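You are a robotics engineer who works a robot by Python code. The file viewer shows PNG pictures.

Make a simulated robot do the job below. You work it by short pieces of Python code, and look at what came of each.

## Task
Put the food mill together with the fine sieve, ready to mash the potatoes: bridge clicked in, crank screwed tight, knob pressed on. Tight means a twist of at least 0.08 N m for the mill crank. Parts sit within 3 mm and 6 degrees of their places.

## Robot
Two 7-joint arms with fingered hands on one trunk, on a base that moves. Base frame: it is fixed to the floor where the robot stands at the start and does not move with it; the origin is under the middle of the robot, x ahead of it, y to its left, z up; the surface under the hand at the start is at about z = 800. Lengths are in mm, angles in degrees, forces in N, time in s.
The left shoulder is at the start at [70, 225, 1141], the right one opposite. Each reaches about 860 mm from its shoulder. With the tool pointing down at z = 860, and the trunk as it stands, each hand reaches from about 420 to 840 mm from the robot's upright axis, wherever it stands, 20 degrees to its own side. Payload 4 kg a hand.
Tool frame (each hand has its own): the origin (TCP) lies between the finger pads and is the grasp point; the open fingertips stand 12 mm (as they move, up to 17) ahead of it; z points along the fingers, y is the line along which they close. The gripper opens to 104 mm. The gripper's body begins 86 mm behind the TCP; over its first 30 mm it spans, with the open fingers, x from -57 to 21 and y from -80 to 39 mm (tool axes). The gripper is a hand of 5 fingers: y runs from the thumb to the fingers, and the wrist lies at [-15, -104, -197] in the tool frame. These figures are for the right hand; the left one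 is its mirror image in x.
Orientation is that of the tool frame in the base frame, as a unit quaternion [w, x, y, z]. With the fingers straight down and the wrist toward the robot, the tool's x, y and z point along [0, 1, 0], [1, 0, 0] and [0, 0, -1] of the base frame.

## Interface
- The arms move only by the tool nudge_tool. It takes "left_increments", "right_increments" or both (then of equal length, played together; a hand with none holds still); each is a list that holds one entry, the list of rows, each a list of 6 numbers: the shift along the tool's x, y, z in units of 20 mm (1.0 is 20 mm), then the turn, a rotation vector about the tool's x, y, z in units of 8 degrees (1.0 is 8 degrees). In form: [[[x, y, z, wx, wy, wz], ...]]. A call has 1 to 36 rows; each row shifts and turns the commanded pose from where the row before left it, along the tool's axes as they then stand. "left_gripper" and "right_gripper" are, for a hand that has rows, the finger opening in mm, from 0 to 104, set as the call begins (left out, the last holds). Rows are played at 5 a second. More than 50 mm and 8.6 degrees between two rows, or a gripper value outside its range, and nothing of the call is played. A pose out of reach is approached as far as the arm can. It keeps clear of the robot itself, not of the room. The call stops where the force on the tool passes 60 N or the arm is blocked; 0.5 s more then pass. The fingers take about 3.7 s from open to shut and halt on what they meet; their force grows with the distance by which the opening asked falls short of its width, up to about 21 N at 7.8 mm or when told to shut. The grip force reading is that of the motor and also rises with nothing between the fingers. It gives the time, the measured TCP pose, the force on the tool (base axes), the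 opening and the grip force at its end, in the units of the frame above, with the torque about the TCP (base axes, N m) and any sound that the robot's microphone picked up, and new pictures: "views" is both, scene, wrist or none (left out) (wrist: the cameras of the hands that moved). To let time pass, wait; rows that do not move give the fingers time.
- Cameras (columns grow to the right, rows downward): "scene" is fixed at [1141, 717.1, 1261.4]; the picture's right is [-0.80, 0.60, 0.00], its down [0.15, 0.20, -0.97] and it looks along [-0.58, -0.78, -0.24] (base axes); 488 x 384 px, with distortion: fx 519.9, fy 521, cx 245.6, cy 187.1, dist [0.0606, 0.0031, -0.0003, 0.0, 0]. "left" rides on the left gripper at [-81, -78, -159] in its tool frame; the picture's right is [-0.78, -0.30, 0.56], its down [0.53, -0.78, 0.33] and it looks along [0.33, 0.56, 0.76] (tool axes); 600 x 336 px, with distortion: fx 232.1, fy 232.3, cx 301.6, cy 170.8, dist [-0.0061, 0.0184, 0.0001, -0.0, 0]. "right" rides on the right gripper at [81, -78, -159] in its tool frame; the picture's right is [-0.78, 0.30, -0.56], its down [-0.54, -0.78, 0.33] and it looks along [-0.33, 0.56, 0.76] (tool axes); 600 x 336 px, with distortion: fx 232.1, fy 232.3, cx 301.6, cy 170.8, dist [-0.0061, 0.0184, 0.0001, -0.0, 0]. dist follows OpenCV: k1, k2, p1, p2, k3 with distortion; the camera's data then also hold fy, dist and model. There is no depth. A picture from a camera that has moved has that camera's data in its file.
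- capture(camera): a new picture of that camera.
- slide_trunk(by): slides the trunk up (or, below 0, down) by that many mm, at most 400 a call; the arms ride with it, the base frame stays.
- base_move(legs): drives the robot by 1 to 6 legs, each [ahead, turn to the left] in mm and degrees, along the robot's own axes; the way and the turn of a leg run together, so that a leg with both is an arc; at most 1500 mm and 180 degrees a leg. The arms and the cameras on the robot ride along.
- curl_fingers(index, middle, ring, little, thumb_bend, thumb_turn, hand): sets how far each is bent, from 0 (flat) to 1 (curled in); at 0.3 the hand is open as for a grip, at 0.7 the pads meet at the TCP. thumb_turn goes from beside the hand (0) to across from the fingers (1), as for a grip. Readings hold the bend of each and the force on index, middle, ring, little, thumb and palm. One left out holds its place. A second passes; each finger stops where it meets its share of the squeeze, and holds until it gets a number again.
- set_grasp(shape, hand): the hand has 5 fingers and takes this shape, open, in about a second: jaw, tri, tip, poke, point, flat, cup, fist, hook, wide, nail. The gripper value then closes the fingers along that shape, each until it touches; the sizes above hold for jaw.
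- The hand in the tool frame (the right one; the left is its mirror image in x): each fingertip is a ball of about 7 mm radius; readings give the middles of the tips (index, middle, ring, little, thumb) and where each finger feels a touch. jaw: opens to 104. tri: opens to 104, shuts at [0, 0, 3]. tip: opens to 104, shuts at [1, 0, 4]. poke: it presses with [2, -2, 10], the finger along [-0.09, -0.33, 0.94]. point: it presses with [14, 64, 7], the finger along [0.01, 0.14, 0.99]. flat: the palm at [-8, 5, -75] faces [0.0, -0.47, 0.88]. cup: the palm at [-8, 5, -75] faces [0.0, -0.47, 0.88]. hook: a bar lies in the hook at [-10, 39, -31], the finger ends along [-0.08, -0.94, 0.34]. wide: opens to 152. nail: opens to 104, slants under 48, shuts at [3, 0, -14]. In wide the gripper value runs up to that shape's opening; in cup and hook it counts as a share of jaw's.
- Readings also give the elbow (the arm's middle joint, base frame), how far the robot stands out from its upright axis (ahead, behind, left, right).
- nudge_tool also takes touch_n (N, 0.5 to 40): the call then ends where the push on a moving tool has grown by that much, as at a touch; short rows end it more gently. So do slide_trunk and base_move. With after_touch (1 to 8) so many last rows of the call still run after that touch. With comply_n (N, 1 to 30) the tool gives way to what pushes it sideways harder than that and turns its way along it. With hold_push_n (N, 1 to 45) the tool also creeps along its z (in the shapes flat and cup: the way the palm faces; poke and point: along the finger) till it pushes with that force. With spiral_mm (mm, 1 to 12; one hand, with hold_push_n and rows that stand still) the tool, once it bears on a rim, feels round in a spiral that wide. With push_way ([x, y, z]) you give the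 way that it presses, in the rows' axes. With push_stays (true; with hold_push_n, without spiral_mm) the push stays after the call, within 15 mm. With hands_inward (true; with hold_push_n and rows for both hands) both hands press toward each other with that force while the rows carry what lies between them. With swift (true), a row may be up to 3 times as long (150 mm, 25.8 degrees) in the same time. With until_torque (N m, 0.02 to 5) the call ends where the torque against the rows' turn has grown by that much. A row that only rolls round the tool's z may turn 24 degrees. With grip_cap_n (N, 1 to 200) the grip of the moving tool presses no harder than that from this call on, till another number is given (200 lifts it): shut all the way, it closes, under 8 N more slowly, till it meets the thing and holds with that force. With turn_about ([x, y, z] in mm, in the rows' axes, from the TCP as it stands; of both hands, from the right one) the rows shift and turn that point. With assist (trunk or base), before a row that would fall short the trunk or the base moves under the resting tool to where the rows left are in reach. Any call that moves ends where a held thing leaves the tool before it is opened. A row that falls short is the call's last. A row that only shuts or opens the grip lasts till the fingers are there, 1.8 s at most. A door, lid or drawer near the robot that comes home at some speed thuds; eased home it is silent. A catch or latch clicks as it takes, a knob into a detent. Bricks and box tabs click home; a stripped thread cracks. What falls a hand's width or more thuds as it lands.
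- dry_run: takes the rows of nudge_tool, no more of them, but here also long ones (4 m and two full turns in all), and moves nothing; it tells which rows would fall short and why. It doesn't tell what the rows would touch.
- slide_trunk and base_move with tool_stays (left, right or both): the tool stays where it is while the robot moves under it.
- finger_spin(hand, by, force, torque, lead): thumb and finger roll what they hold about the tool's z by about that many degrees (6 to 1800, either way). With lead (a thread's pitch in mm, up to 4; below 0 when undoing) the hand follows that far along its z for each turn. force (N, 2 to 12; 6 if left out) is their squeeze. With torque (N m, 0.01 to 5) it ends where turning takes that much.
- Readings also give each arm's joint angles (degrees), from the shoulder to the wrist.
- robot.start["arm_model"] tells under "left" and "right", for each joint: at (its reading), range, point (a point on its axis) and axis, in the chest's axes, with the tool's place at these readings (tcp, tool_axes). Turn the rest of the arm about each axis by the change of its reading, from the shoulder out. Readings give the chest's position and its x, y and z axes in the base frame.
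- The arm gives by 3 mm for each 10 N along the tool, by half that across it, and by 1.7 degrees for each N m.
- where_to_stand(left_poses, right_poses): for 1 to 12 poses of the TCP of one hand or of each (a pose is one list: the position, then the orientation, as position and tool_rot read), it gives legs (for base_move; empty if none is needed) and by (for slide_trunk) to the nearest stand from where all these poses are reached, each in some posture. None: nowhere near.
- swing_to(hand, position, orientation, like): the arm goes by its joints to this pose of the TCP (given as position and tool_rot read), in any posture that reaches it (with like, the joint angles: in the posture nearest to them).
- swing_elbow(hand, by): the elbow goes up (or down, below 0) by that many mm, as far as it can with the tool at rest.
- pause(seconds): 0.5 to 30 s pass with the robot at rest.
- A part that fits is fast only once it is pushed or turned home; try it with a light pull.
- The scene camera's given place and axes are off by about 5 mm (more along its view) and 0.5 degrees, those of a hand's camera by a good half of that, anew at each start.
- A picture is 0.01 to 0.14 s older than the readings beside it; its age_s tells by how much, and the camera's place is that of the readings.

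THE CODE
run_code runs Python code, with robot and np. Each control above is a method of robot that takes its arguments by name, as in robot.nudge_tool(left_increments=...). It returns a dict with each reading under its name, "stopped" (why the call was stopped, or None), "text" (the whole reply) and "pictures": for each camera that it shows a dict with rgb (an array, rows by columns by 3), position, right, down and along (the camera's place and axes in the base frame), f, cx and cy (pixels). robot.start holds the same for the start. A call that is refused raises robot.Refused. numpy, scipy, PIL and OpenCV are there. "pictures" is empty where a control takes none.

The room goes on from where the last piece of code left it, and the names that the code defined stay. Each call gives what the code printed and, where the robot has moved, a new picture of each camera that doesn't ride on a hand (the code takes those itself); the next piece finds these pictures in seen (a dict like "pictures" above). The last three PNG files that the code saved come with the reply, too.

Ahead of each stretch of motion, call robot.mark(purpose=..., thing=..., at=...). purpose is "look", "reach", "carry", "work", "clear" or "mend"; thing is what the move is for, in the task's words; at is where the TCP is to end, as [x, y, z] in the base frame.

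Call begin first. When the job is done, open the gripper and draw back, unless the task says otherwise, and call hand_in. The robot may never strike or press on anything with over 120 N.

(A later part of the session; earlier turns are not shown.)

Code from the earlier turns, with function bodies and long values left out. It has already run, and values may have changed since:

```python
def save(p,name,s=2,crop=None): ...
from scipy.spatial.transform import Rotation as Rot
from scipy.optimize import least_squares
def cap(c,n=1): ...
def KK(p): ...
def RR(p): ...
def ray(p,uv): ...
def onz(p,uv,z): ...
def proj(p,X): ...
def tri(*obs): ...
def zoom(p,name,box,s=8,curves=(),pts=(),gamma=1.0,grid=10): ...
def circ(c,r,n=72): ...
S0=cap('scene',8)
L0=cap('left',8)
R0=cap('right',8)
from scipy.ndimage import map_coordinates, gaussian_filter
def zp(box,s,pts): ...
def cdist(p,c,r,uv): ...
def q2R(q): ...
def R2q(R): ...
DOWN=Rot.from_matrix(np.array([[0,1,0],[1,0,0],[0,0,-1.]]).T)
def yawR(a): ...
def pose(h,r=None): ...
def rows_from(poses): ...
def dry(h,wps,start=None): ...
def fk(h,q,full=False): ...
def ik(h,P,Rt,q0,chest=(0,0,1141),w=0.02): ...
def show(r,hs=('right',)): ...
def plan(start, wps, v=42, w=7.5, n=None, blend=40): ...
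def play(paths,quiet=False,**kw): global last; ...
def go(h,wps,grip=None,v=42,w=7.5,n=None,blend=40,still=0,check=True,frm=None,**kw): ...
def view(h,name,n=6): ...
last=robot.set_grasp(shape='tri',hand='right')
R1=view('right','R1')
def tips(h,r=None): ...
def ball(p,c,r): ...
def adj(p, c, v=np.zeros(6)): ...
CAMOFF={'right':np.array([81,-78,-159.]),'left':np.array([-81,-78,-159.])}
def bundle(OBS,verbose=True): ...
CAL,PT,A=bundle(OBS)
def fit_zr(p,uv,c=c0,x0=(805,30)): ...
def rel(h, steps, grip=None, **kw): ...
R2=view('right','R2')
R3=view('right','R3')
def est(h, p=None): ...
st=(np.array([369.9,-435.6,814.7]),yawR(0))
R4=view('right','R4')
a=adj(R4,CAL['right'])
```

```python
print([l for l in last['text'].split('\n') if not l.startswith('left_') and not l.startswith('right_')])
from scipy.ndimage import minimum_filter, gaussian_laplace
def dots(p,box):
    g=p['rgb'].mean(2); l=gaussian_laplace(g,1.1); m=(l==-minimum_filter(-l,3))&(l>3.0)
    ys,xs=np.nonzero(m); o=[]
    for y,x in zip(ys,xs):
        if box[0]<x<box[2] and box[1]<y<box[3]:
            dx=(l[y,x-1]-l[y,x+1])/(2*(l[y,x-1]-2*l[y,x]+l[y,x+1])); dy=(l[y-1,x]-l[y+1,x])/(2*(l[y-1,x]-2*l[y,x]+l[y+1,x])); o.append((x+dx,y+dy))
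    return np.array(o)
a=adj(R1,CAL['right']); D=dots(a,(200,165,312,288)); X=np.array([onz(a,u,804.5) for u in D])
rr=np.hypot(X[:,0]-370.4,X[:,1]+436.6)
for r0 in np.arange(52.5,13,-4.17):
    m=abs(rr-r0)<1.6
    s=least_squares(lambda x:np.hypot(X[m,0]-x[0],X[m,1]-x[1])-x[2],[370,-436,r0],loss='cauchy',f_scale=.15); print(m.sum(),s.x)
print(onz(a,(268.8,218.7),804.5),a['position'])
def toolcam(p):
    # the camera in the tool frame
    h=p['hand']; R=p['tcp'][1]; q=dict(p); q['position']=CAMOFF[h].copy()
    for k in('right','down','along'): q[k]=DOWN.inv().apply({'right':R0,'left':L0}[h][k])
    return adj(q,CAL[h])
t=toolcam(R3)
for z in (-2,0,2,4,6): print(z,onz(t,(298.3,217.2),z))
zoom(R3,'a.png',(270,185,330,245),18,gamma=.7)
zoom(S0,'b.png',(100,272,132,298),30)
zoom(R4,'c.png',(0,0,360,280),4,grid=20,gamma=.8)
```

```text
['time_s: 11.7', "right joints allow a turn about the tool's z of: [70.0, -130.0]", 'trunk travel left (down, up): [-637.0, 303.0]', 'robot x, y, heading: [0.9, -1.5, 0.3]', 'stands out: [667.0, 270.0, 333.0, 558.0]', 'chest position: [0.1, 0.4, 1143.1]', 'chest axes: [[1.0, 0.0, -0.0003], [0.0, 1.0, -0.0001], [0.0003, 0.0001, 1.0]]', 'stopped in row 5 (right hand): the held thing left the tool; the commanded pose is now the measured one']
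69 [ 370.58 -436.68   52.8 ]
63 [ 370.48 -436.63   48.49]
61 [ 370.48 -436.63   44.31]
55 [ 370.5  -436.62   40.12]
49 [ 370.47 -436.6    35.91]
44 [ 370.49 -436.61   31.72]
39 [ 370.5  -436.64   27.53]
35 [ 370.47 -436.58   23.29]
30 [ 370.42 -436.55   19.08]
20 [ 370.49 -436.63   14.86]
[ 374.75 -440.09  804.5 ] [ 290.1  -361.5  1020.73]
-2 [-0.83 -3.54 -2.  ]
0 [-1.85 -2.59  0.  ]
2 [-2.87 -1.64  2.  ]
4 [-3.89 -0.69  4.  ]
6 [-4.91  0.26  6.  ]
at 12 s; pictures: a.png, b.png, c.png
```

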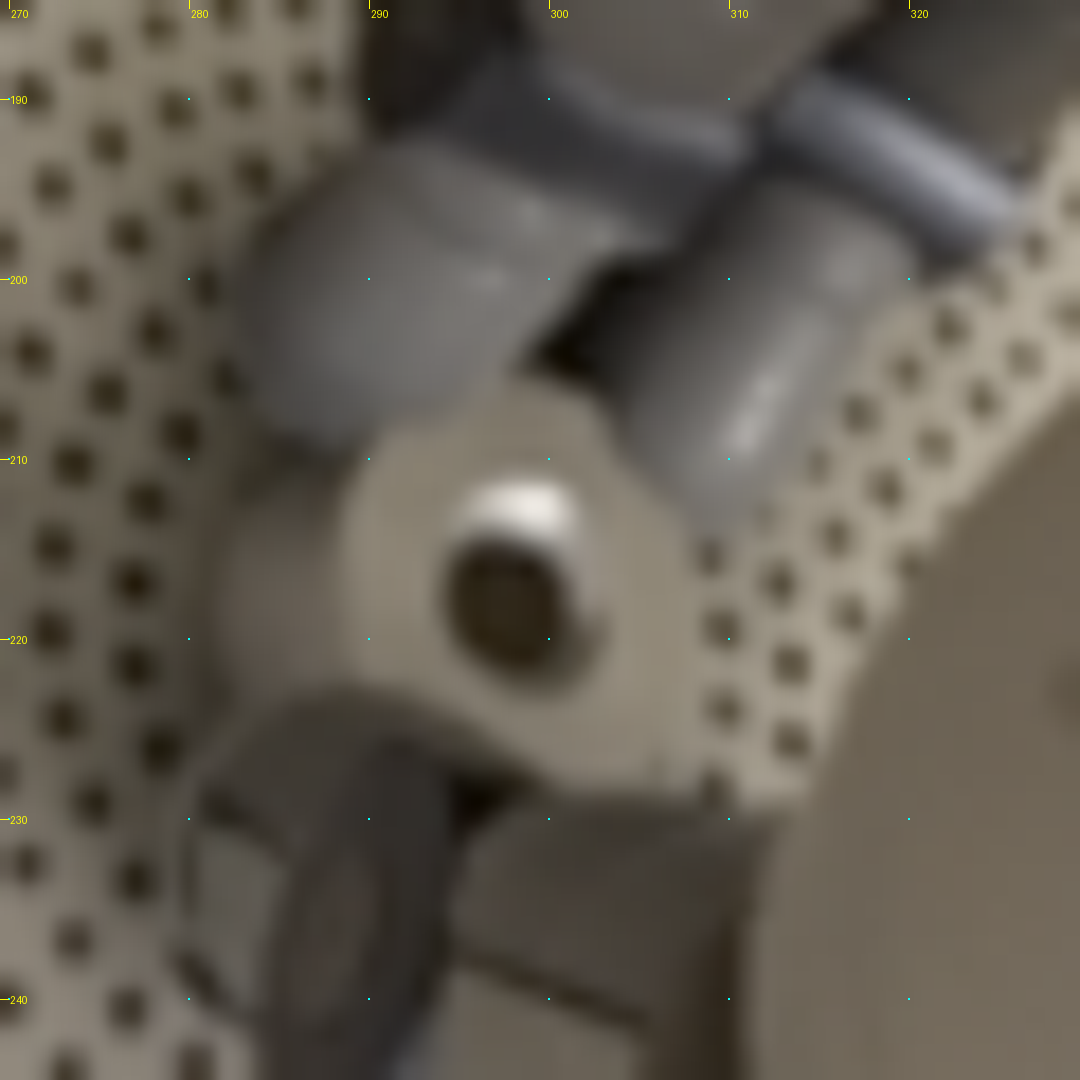

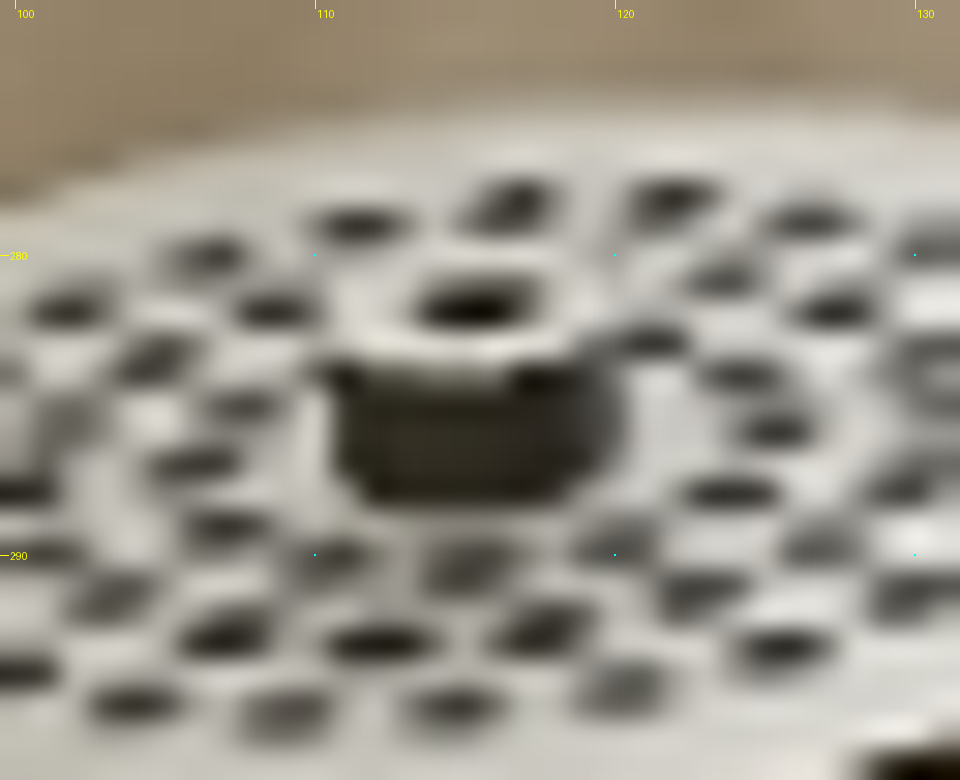

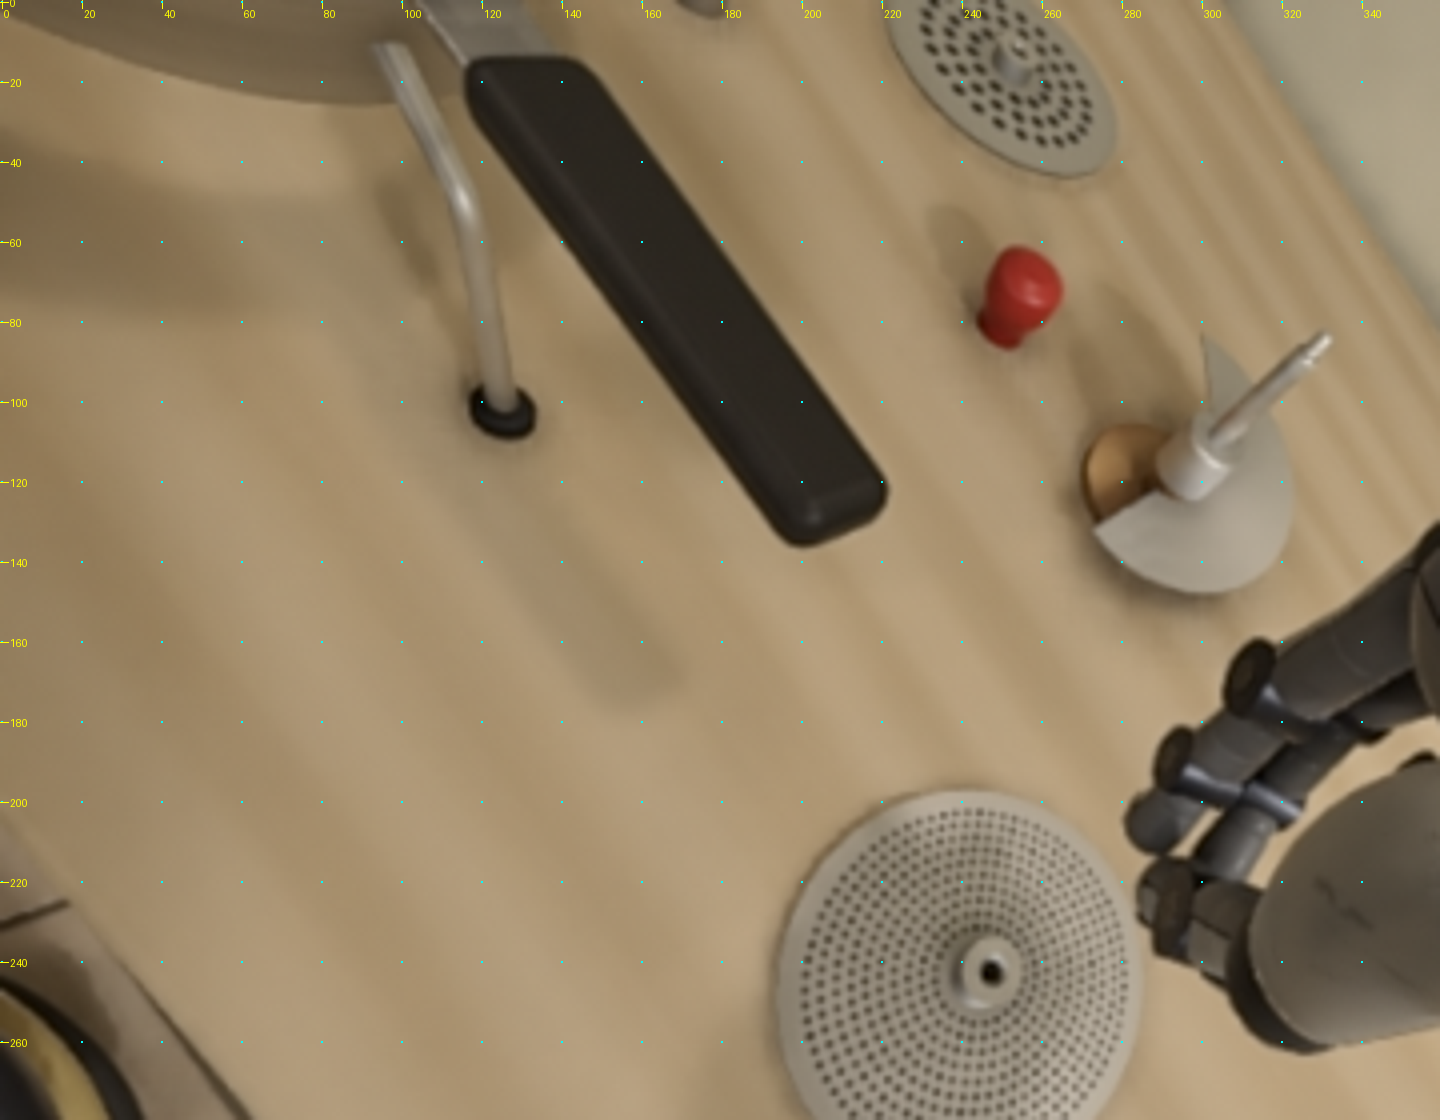

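```python
a=adj(R4,CAL['right']); c=onz(a,(247.4,242.2),814); print(c)
def tiltR(yaw,t): return yawR(yaw)*Rot.from_euler('x',-t,degrees=True)   # t>0 lowers the thumb
print(tiltR(0,4).apply([[0,-15.5,2.5],[0,11,4]]))
robot.mark(purpose='mend',thing='fine sieve',at=[float(c[0]),float(c[1]),813.5])
r=go('right',[((c[0]-1.2,c[1],860),tiltR(0,4)),((c[0]-1.2,c[1],818),tiltR(0,4))],frm=est('right',R4),grip=30)
R5=view('right','R5'); print(est('right',R5)[0])
t=toolcam(R5); 
zoom(t,'a.png',(250,165,350,265),10,gamma=.8,curves=[ball(t,np.array(x),7) for x in np.array(last['right_fingertips'])[[0,1,4]]],pts=[(0,1,4)])
```

```text
[ 368.84 -433.87  814.  ]
[[-15.29   0.    -3.58]
 [ 11.25   0.    -3.22]]
t 13.2 stopped: None
  right pos [ 367.3 -432.8  818.8] yaw/pitch/roll [ 0.09 -3.73 -0.17] F [-0.4, -0.1, -0.4] T [-0.03, 0.02, 0.01] w 27.9 gf 0.0 [0.0, 0.1, 0.0, 0.1, 0.0, 0.0]
   tips [[9.0, 21.4, 4.2], [-9.3, 21.5, 3.9], [-25.0, -7.8, -56.6], [-36.1, -7.9, -60.9], [-0.9, -23.0, 2.9]] q [-25.5, 31.5, 37.2, 128.3, 48.2, -75.0, -5.1]
    right joints allow a turn about the tool's z of : [120.0, -210.0]
[ 367.14 -433.66  818.52]
at 13 s; pictures: scene, a.png
```

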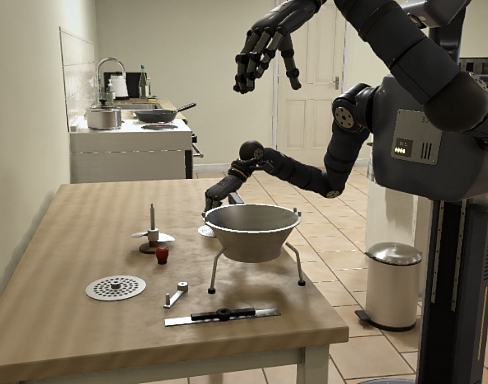

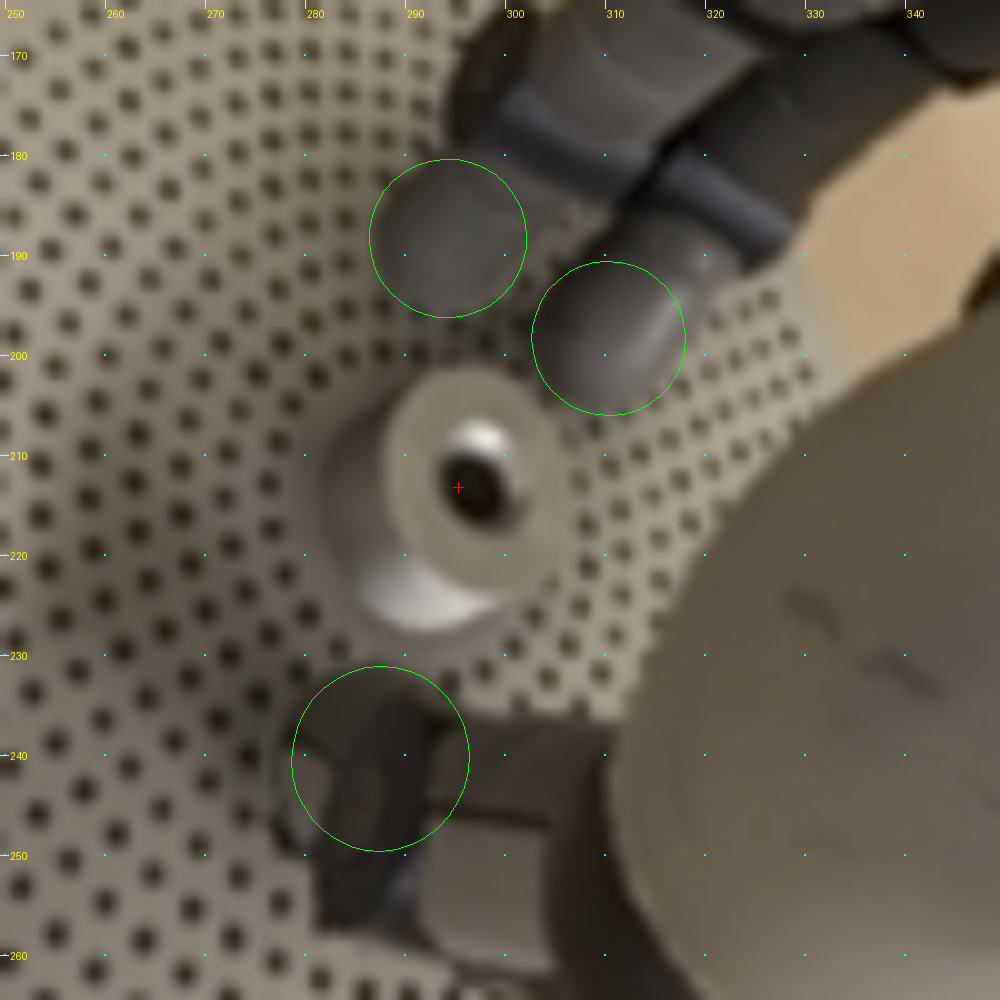

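```python
r=rel('right',[(0.3,-1.5,-2.5)]+[(0,0,0)]*5,hold_push_n=4)
r=rel('right',[(0,0,0)]*3,grip=0,grip_cap_n=12,hold_push_n=4)
R6=view('right','R6'); print(est('right',R6)[0])
t=toolcam(R6); 
zoom(t,'a.png',(250,165,350,265),10,gamma=.8,curves=[ball(t,np.array(x),7) for x in np.array(last['right_fingertips'])[[0,1,4]]],pts=[(0,0,0)])
```

```text
t 14.9 stopped: None
  right pos [ 366.8 -435.1  816.7] yaw/pitch/roll [ 0.09 -3.65 -0.25] F [-0.4, 0.1, 2.0] T [-0.03, 0.08, -0.03] w 31.1 gf 0.1 [0.0, 0.0, 0.1, 0.0, 3.2, 0.0]
   tips [[9.0, 21.4, 4.2], [-9.3, 21.5, 3.9], [-25.0, -7.8, -56.6], [-36.1, -7.9, -60.9], [-0.6, -23.2, 1.7]] q [-25.5, 31.6, 37.2, 127.8, 48.3, -74.7, -5.3]
    left_mean force : [0.07, 0.06, 0.11]
    right_mean force : [-0.75, 0.63, 4.1]
    right_touch : [None, None, None, None, [3.3, -25.4, 12.1]]
    right joints allow a turn about the tool's z of : [120.0, -200.0]
t 16.7 stopped: None
  right pos [ 367.3 -435.   816.7] yaw/pitch/roll [ 0.17 -3.81 -0.25] F [1.1, 0.8, 5.4] T [0.01, 0.07, 0.03] w 10.4 gf 12.1 [6.8, 7.2, 0.0, 0.0, 15.2, 0.0]
   tips [[8.4, 12.2, 5.7], [-7.9, 15.2, 4.4], [-24.0, -6.6, -62.6], [-36.9, -8.0, -67.8], [0.1, -11.7, 3.0]] q [-25.4, 31.6, 37.1, 127.7, 48.3, -74.6, -5.4]
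    left_mean force : [0.05, 0.56, -0.08]
    right_mean force : [0.16, 0.33, 3.56]
    right_touch : [[5.8, 10.3, 4.0], [-6.2, 11.2, 4.1], None, None, [0.1, -9.3, 5.3]]
    right joints allow a turn about the tool's z of : [120.0, -200.0]
[ 367.85 -435.31  817.14]
at 17 s; pictures: scene, a.png
```

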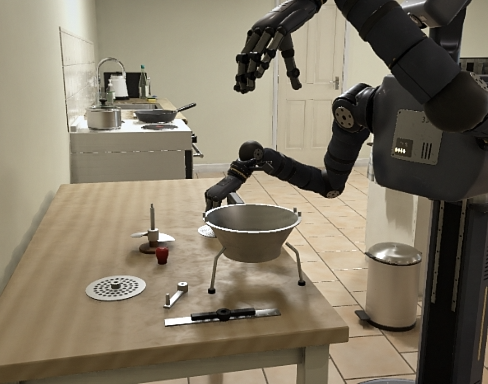

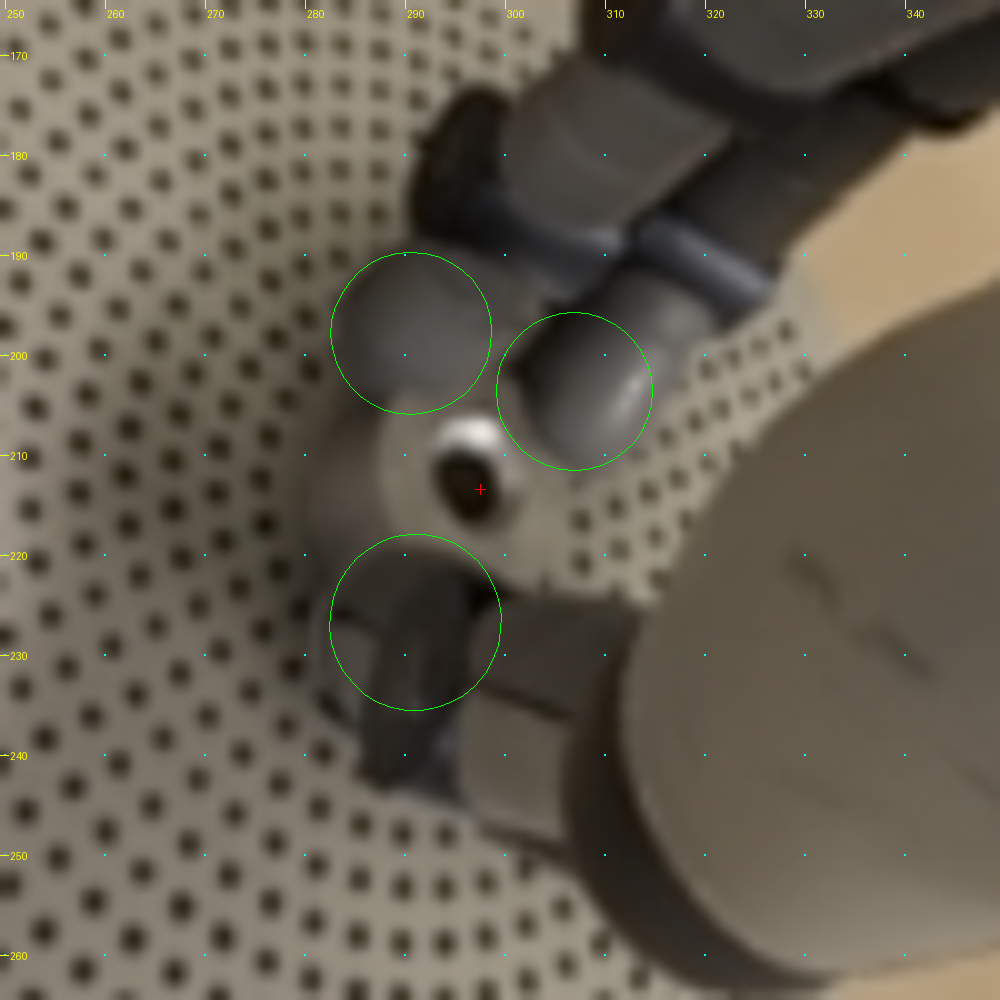

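```python
r=rel('right',[(0,0,0.5),(0,0,0.5)],grip=30,quiet=True)
r=go('right',[((368.5,-438,829),yawR(0))],n=2,frm=est('right'),quiet=True)
last=robot.set_grasp(shape='nail',hand='right'); show(last)
r=rel('right',[(0,0,-1)]*8,grip=31)
R7=view('right','R7'); print(est('right',R7)[0])
t=toolcam(R7); 
zoom(t,'a.png',(250,165,360,275),10,gamma=.8,curves=[ball(t,np.array(x),7) for x in np.array(last['right_fingertips'])[[0,1,4]]],pts=[(0,0,0)])
```

```text
t 20.2 stopped: None
  right pos [ 367.4 -437.3  828.3] yaw/pitch/roll [ 0.16 -0.16 -0.16] F [0.0, -0.6, 0.8] T [-0.02, 0.03, -0.03] w 97.8 gf 0.1 [0.1, 0.0, 0.0, 0.0, 0.0, 0.0]
   tips [[0.2, 57.8, 1.6], [-9.0, -3.8, -43.2], [-24.6, -7.0, -55.1], [-35.2, -7.1, -61.8], [0.5, -59.4, 1.9]] q [-23.3, 35.6, 36.9, 127.3, 49.9, -80.0, -2.1]
t 23.4 stopped: None
  right pos [ 369.2 -437.5  819.6] yaw/pitch/roll [ 0.16 -0.16 -0.16] F [-0.9, 0.5, 0.9] T [-0.01, -0.03, -0.02] w 31.2 gf 0.0 [0.0, 0.0, 0.1, 0.0, 0.1, 0.1]
   tips [[2.0, 22.6, -13.3], [-8.9, -4.0, -47.6], [-24.7, -6.9, -55.9], [-36.5, -9.1, -61.8], [1.4, -23.8, -15.1]] q [-23.6, 34.9, 36.0, 126.5, 49.0, -78.7, -2.8]
    right joints allow a turn about the tool's z of : [130.0, -200.0]
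[ 368.84 -438.51  819.53]
at 23 s; pictures: scene, a.png
```

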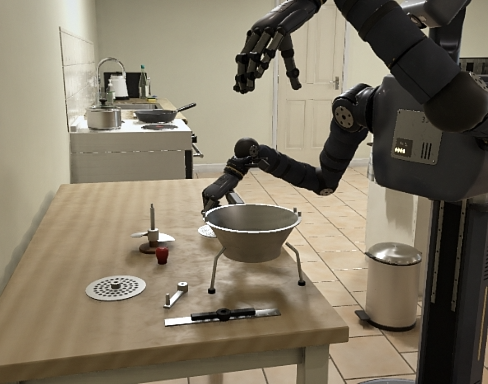

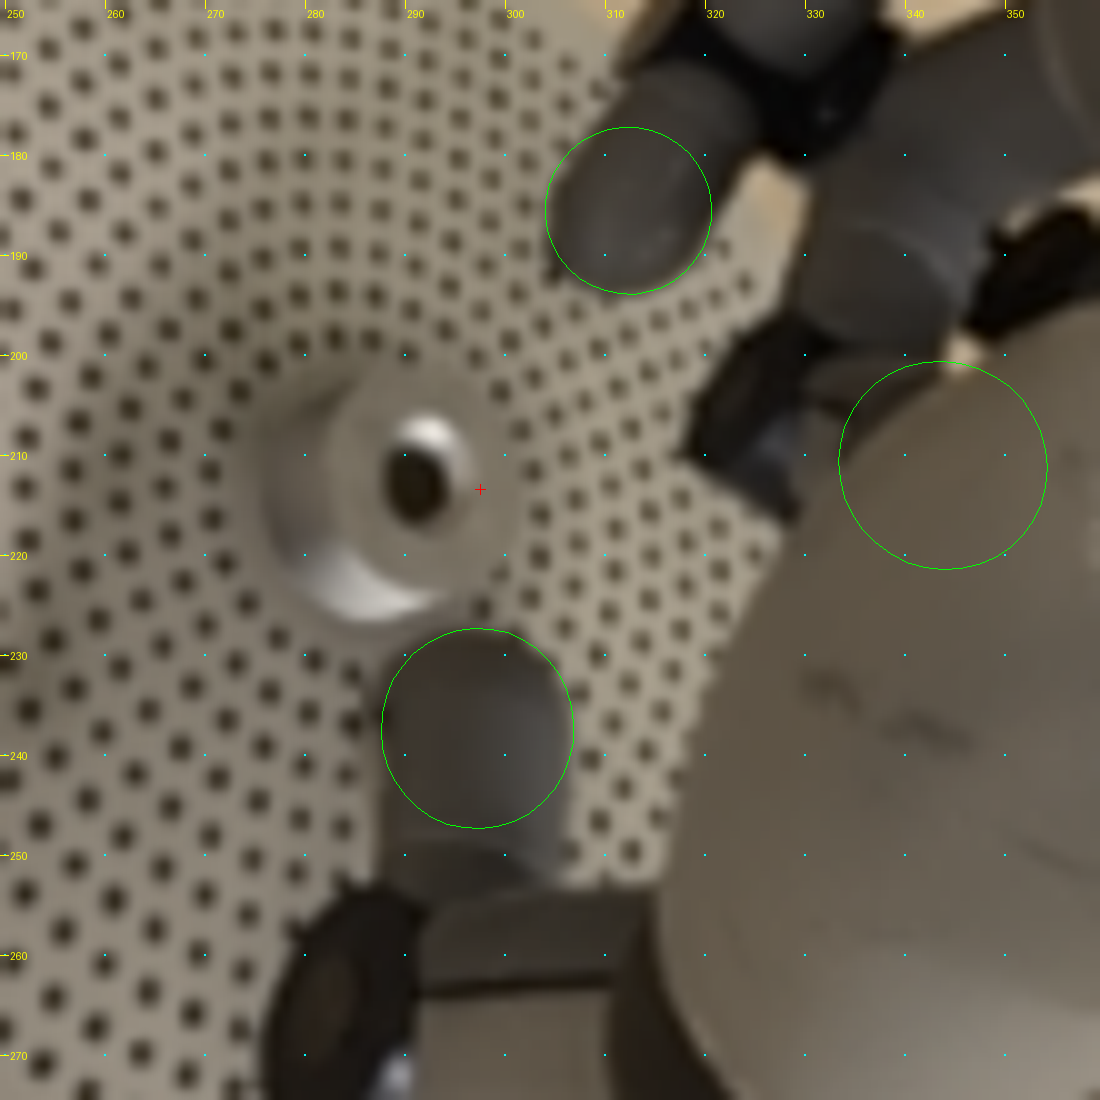

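```python
RINGS=(14.87+4.205*np.arange(10))*1.0056
def discfit(cam,hub_uv,ztop,sgn=1,tilt=True):
    # sgn=+1: tool frame (z down), -1: base frame
    c=onz(cam,hub_uv,ztop)+[0,0,10*sgn]
    u=proj(cam,circ(c,56)); box=(max(1,u[:,0].min()),max(1,u[:,1].min()),min(598,u[:,0].max()),min(334,u[:,1].max()))
    D=dots(cam,box); rays=np.array([ray(cam,u)[1] for u in D]); o=cam['position']
    def f(x):
        n=np.array([np.radians(x[3]),np.radians(x[4]),1]);n/=np.linalg.norm(n)
        X=o+rays*(((x[:3]-o)@n)/(rays@n))[:,None]; r=np.linalg.norm(X-x[:3],axis=1)
        d=r[:,None]-RINGS; return np.r_[np.clip(d[np.arange(len(r)),np.abs(d).argmin(1)],-2,2),x[3:]*(0.01 if tilt else 10)]
    best=None
    for dz in (-3,-1.5,0,1.5,3):
        for tx in ((-5,0,5) if tilt else (0,)):
            for ty in ((-5,0,5) if tilt else (0,)):
                c1=onz(cam,hub_uv,ztop+dz)+10*sgn*np.array([np.radians(tx),np.radians(ty),1])
                s=least_squares(f,np.r_[c1,tx,ty],loss='cauchy',f_scale=.3)
                if best is None or s.cost<best.cost: best=s
    return best.x,int((abs(best.fun)<.4).sum()),len(D)
print(discfit(toolcam(R7),(292,211.7),6))
print(discfit(toolcam(R6),(297,212.3),3))
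print(discfit(toolcam(R3),(298.3,217.2),2))
print(discfit(toolcam(R1),(268.8,218.7),45),est('right',R7)[0])
```

```text
(array([ 2.38,  1.08, 16.33,  0.2 , -0.18]), 368, 465)
(array([-0.73,  1.42, 13.3 ,  0.45, -3.82]), 322, 419)
(array([-2.92, -1.97, 11.98,  0.27,  0.01]), 316, 411)
(array([ 4.77,  1.35, 56.02,  0.11,  0.01]), 454, 517) [ 368.84 -438.51  819.53]
at 23 s; pictures: none, as the robot has not moved
```

```python
r=rel('right',[(1.0,0,-8),(0.5,0,-7),(0,0,-3)],quiet=True)
r=rel('right',[(0,0,-1)]+[(0,0,0)]*4,hold_push_n=3)
R8=view('right','R8'); print(est('right',R8)[0])
t=toolcam(R8); 
zoom(t,'a.png',(255,155,365,265),10,gamma=.8,curves=[ball(t,np.array(x),7) for x in np.array(last['right_fingertips'])[[0,4]]],pts=[(0,0,0)])
print(discfit(t,proj(t,(2.4,-.5,-15))[0],-15))
```

```text
t 25.8 stopped: None
  right pos [ 369.9 -437.2  795.6] yaw/pitch/roll [ 0.   -0.49  0.  ] F [0.5, -0.3, 3.0] T [0.02, -0.05, -0.02] w 31.2 gf 0.0 [2.8, 0.0, 0.0, 0.1, 0.3, 0.1]
   tips [[1.7, 22.2, -14.0], [-8.9, -4.0, -47.6], [-24.7, -6.9, -55.9], [-36.5, -9.1, -61.8], [1.4, -23.8, -15.1]] q [-24.1, 33.1, 33.8, 124.2, 47.0, -75.0, -4.7]
    left_mean force : [0.05, 0.03, 0.03]
    right_mean force : [0.07, -0.28, 1.58]
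    right_touch : [[5.9, 18.3, -7.2], None, None, None, [2.1, -24.4, -7.2]]
    right joints allow a turn about the tool's z of : [130.0, -200.0]
[ 370.72 -437.8   796.73]
(array([ 2.11, -1.15, -7.31,  0.31, -0.38]), 296, 408)
at 26 s; pictures: scene, a.png
```

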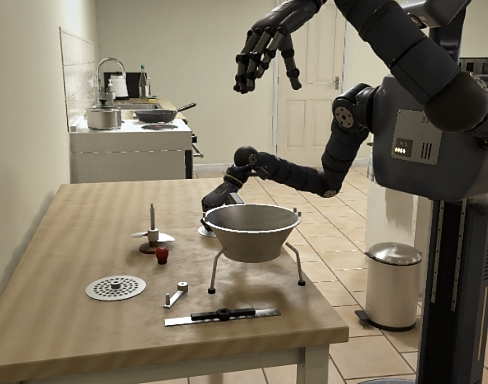

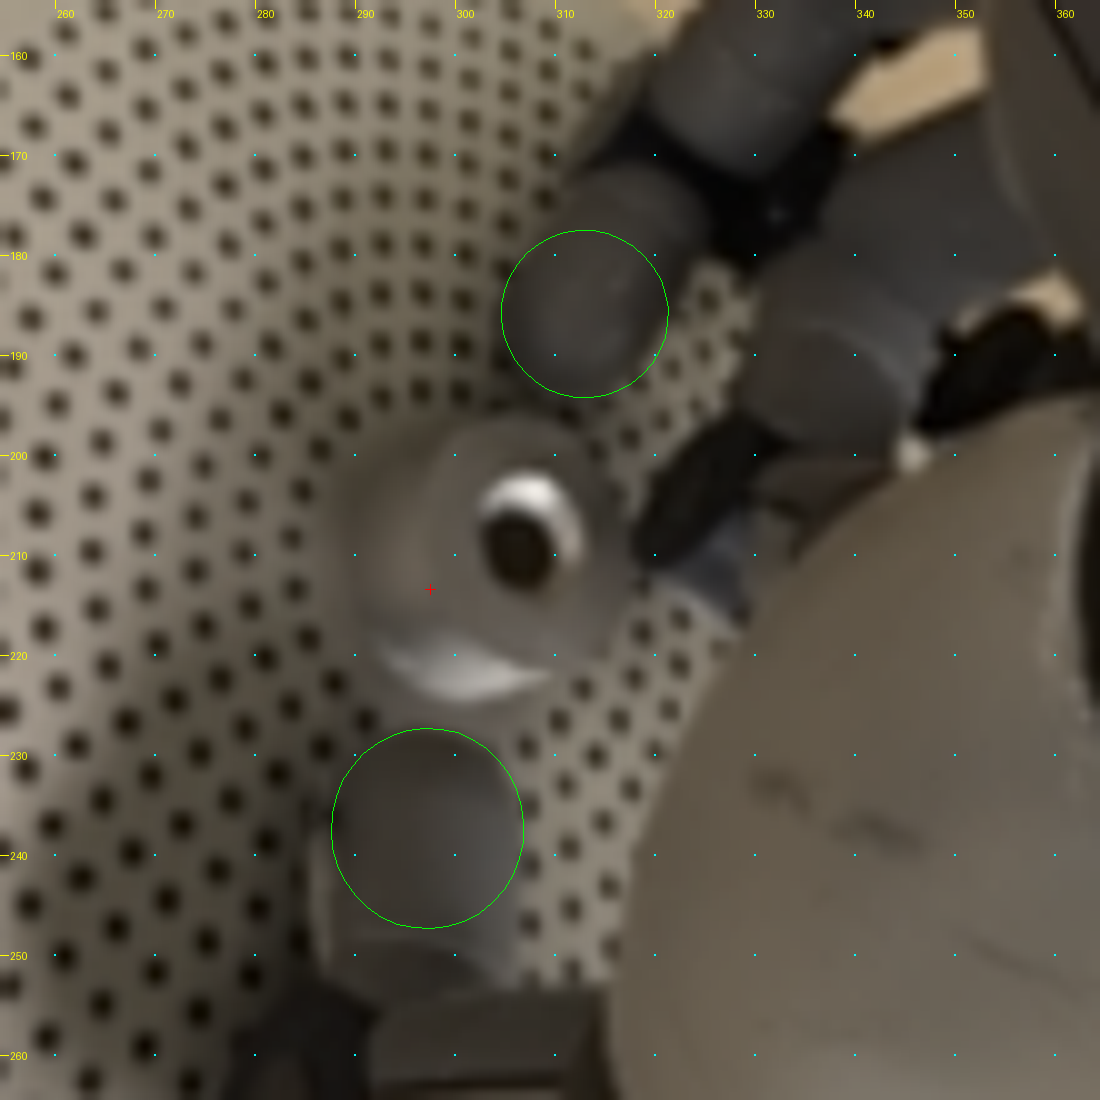

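```python
r=rel('right',[(0,0,0)]*3,grip=0,grip_cap_n=9,hold_push_n=3)
robot.mark(purpose='carry',thing='fine sieve',at=[494,-125,860])
r=rel('right',[(0,0,3),(0,0,6),(0,0,8)])
R9=view('right','R9'); print(est('right',R9)[0])
t=toolcam(R9); 
zoom(t,'a.png',(215,135,375,305),6,gamma=.8,curves=[ball(t,np.array(x),7) for x in np.array(last['right_fingertips'])[[0,4]]],pts=[(0,0,0)])
print(discfit(t,proj(t,(2.4,-1,-17))[0],-17))
```

```text
t 27.8 stopped: None
  right pos [ 369.6 -436.7  795.6] yaw/pitch/roll [ 0.16 -0.49  0.16] F [-0.9, -0.5, 3.5] T [0.0, -0.07, 0.02] w 14.9 gf 8.6 [10.2, 0.0, 0.0, 0.0, 9.0, 0.0]
   tips [[3.4, 14.0, -14.4], [-8.4, -4.1, -56.5], [-24.3, -6.8, -62.7], [-35.5, -6.8, -68.3], [1.5, -16.6, -14.2]] q [-24.1, 33.1, 33.8, 124.3, 47.0, -75.0, -4.7]
    left_mean force : [-0.03, 0.16, 0.11]
    right_mean force : [0.14, -0.36, 3.18]
    right_touch : [[1.9, 10.7, -10.0], None, None, None, [2.8, -11.2, -13.3]]
    right joints allow a turn about the tool's z of : [130.0, -200.0]
t 28.8 stopped: None
  right pos [ 370.7 -436.6  810.8] yaw/pitch/roll [0. 0. 0.] F [0.7, -0.5, -0.9] T [0.01, 0.0, 0.0] w 14.3 gf 8.8 [7.2, 0.0, 0.0, 0.1, 7.2, 0.1]
   tips [[3.4, 14.0, -14.4], [-9.2, -2.5, -57.6], [-25.5, -5.0, -65.8], [-36.6, -6.2, -71.1], [2.2, -16.0, -15.2]] q [-23.7, 34.4, 35.0, 125.8, 48.1, -77.4, -3.2]
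    right_touch : [[2.0, 9.0, -12.1], None, None, None, [4.2, -9.7, -13.6]]
    right joints allow a turn about the tool's z of : [130.0, -200.0]
[ 370.2  -437.65  810.95]
(array([ 2.9 , -1.32, -6.97,  1.07, -1.75]), 306, 398)
at 29 s; pictures: scene, a.png
```

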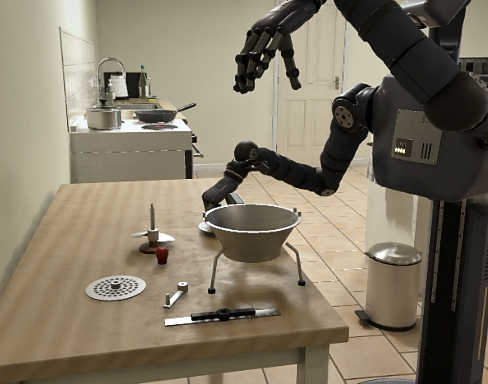

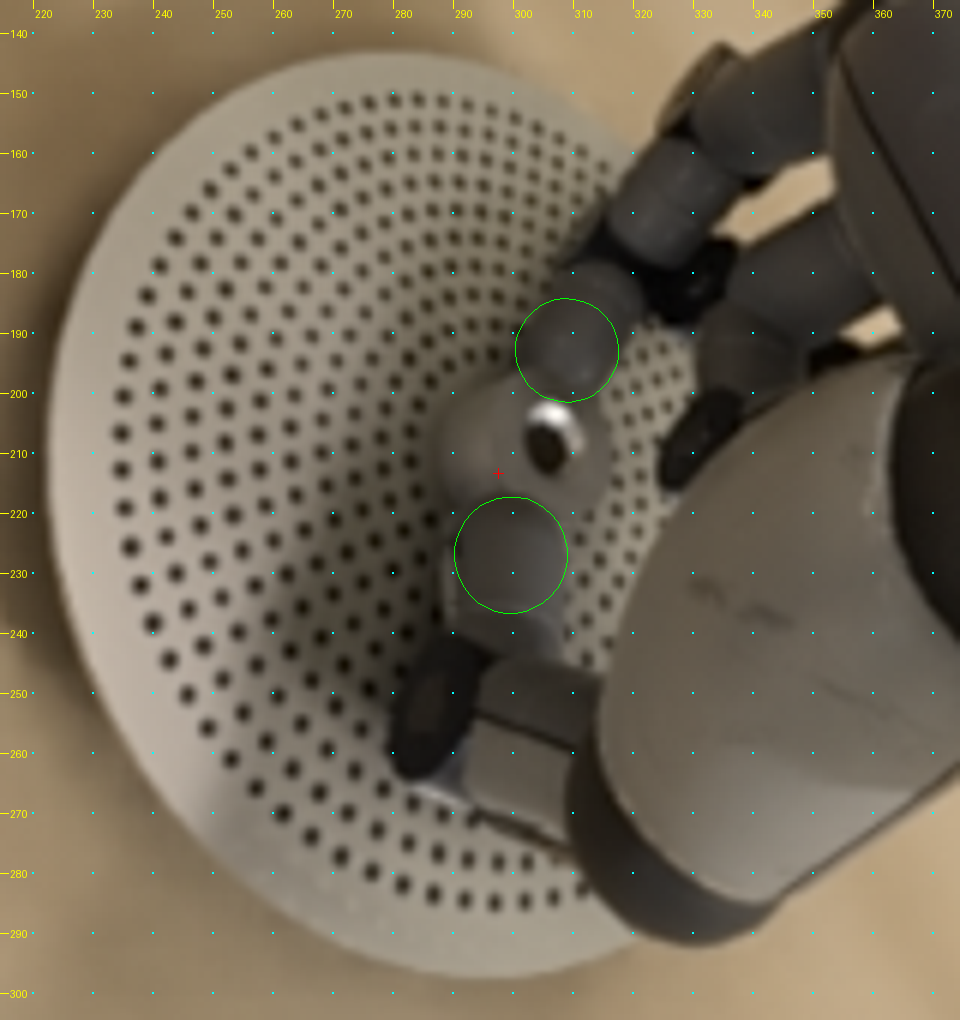

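```python
r=go('right',[((370,-437,880),yawR(0)),((380,-410,985),yawR(3)),((468,-182,990),yawR(33)),((496,-126,950),yawR(40))],frm=est('right',R9),v=34)
R10=view('right','R10'); L1=view('left','L1'); S1=view('scene','S1')
print(est('right',R10)[0],last['right_elbow'])
a=adj(R10,CAL['right'])
zoom(a,'a.png',(120,40,440,336),4,gamma=.8,curves=[circ([493.8,-125.4,939.5],98.1),circ([493.8,-125.4,868],60),circ([493.8,-125.4,862],52)],grid=20)
t=toolcam(R10);print(discfit(t,proj(t,(2.4,-1,-17))[0],-17))
```

```text
t 32.6 stopped: None
  right pos [ 495.5 -125.5  952.6] yaw/pitch/roll [39.69 -0.2  -0.16] F [-0.3, 0.7, -1.5] T [-0.02, 0.01, 0.01] w 14.4 gf 9.1 [8.1, 0.0, 0.0, 0.0, 8.0, 0.0]
   tips [[3.8, 14.6, -12.4], [-9.2, -2.5, -57.6], [-24.8, -4.1, -65.8], [-36.6, -6.2, -71.1], [2.6, -17.0, -15.5]] q [47.9, 37.5, -35.6, 120.2, 57.8, -90.3, 16.6]
    right_touch : [[2.0, 9.9, -10.4], None, None, None, [3.0, -10.0, -12.3]]
    right joints allow a turn about the tool's z of : [140.0, -190.0]
[ 495.33 -125.75  952.9 ] [278.7, -415.6, 976.1]
(array([ 2.74, -1.21, -6.85,  1.98, -2.22]), 306, 426)
at 33 s; pictures: scene, a.png
```

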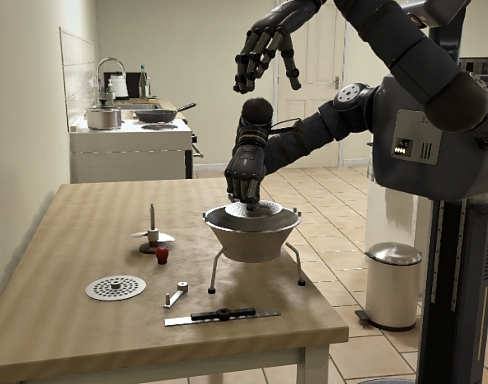

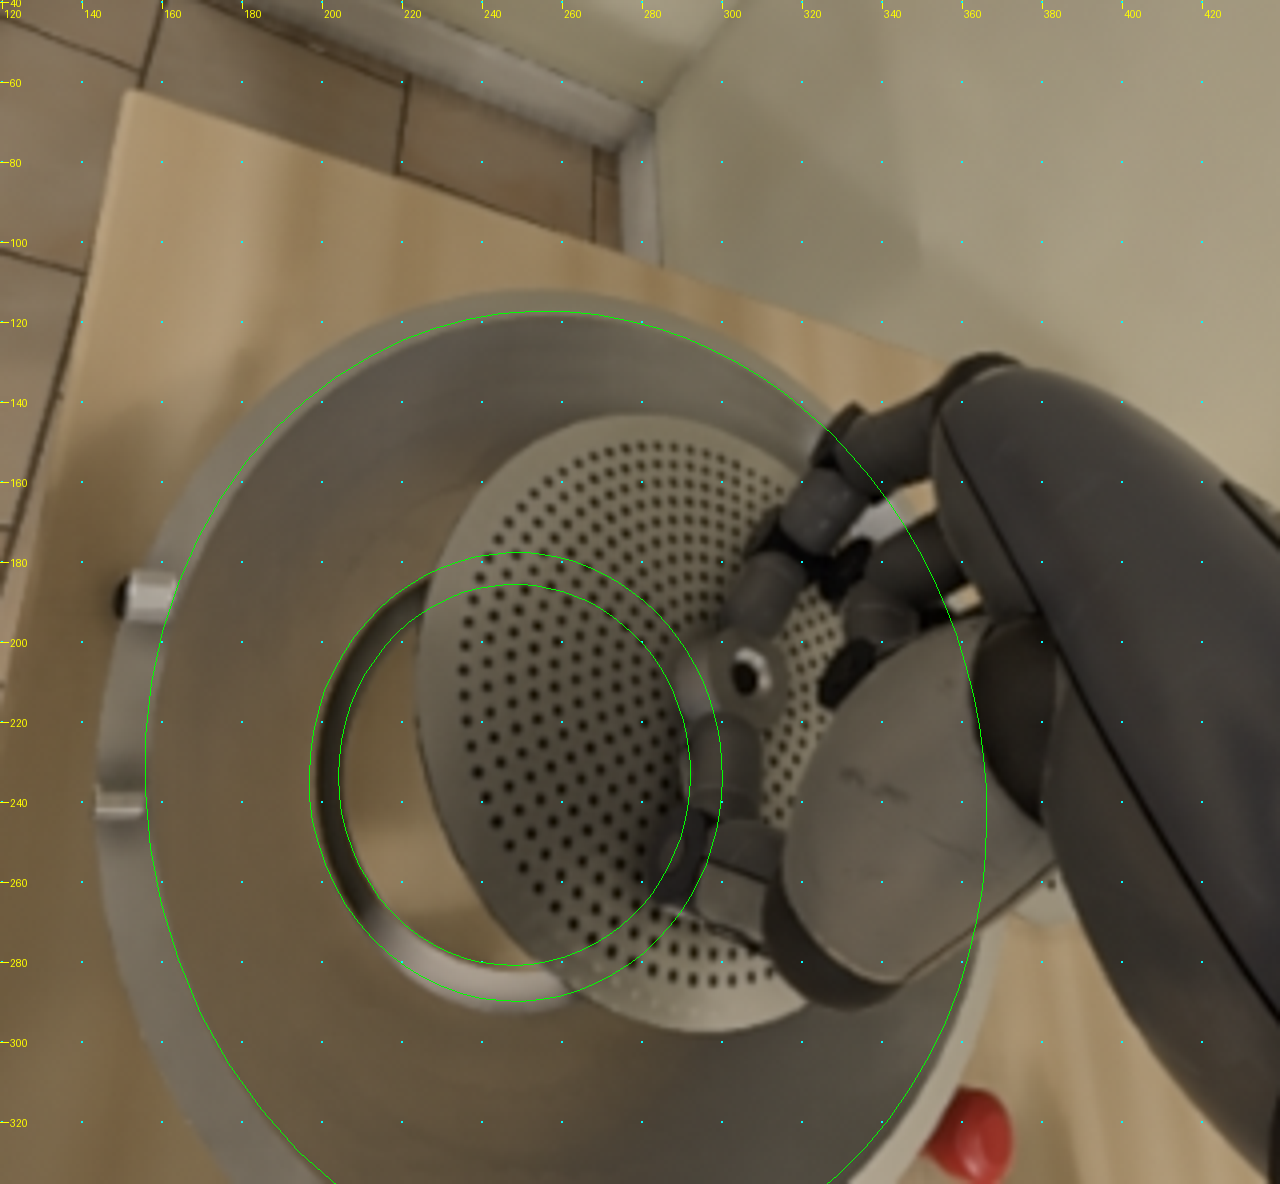

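```python
def edgepts(p,c,r,angs,span=2.5,thr=3):
    g=gaussian_filter(p['rgb'],(0.6,0.6,0)); out=[]
    for a in np.radians(angs):
        rs=np.linspace(r-span,r+span,51); X=np.array(c)+np.outer(rs,[np.cos(a),np.sin(a),0]); u=proj(p,X)
        if u.min()<2 or u[:,0].max()>g.shape[1]-3 or u[:,1].max()>g.shape[0]-3: continue
        v=np.stack([map_coordinates(g[:,:,k],[u[:,1],u[:,0]],order=1) for k in range(3)],1)
        v=gaussian_filter(v,(3,0),mode='nearest')
        d=np.linalg.norm(np.gradient(v,axis=0),axis=1)/np.linalg.norm(u[1]-u[0]); i=d.argmax()
        if 3<i<47 and d[i]>thr: out.append(u[i])
    return np.array(out)
def fitc(obs,x0,fix=()):
    x0=np.array(x0,float); fr=[i for i in range(4) if i not in fix]
    def full(y): x=x0.copy(); x[fr]=y; return x
    def f(y):
        x=full(y); o=[]
        for p,uv in obs:
            X=np.array([onz(p,u,x[2]) for u in uv]); o.append(np.hypot(X[:,0]-x[0],X[:,1]-x[1])-x[3])
        return np.concatenate(o)
    s=least_squares(f,x0[fr],loss='cauchy',f_scale=.4); return full(s.x),len(s.fun),round(float(np.median(abs(s.fun))),2)
a=adj(R10,CAL['right']); l0=adj(L0,CAL['left']); r0=adj(R0,CAL['right'])
al=np.arange(0,360,4)
for nm,c,r_ in (('rim in',[493.8,-125.4,939.5],98),('rim out',[493.8,-125.4,939.5],105),('seat in',[493.8,-125.4,862],52)):
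    ob=[(a,edgepts(a,c,r_,np.arange(10,290,3) if nm[0]=='r' else np.arange(110,240,2))),(l0,edgepts(l0,c,r_,al,4)),(r0,edgepts(r0,c,r_,al,4))]
    print(nm,fitc(ob,c+[r_]),[fitc([o],c+[r_],fix=(2,)) for o in ob])
print(R10['position']-R10['tcp'][1].apply(CAMOFF['right']))
zoom(a,'a.png',(130,160,280,310),8,gamma=.7)
zoom(L1,'b.png',(395,90,600,336),4,gamma=.8)
```

```text
rim in (array([ 494.29, -126.12,  938.65,   98.33]), 165, 0.29) [(array([ 494.43, -127.11,  939.5 ,   98.43]), 70, 0.14), (array([ 494.63, -125.26,  939.5 ,   97.67]), 46, 0.1), (array([ 493.58, -126.16,  939.5 ,   98.52]), 49, 0.15)]
rim out (array([ 494.59, -126.08,  938.17,  105.64]), 156, 0.44) [(array([ 494.54, -127.04,  939.5 ,  105.55]), 64, 0.17), (array([ 494.64, -125.31,  939.5 ,  105.11]), 44, 0.15), (array([ 493.02, -126.06,  939.5 ,  106.32]), 48, 0.35)]
seat in (array([ 494.48, -125.98,  861.3 ,   52.06]), 212, 0.36) [(array([ 494.84, -127.29,  862.  ,   52.5 ]), 65, 0.12), (array([ 494.55, -125.73,  862.  ,   52.07]), 81, 0.12), (array([ 493.91, -126.78,  862.  ,   51.48]), 66, 0.36)]
[ 495.16 -126.    953.2 ]
at 33 s; pictures: a.png, b.png
```

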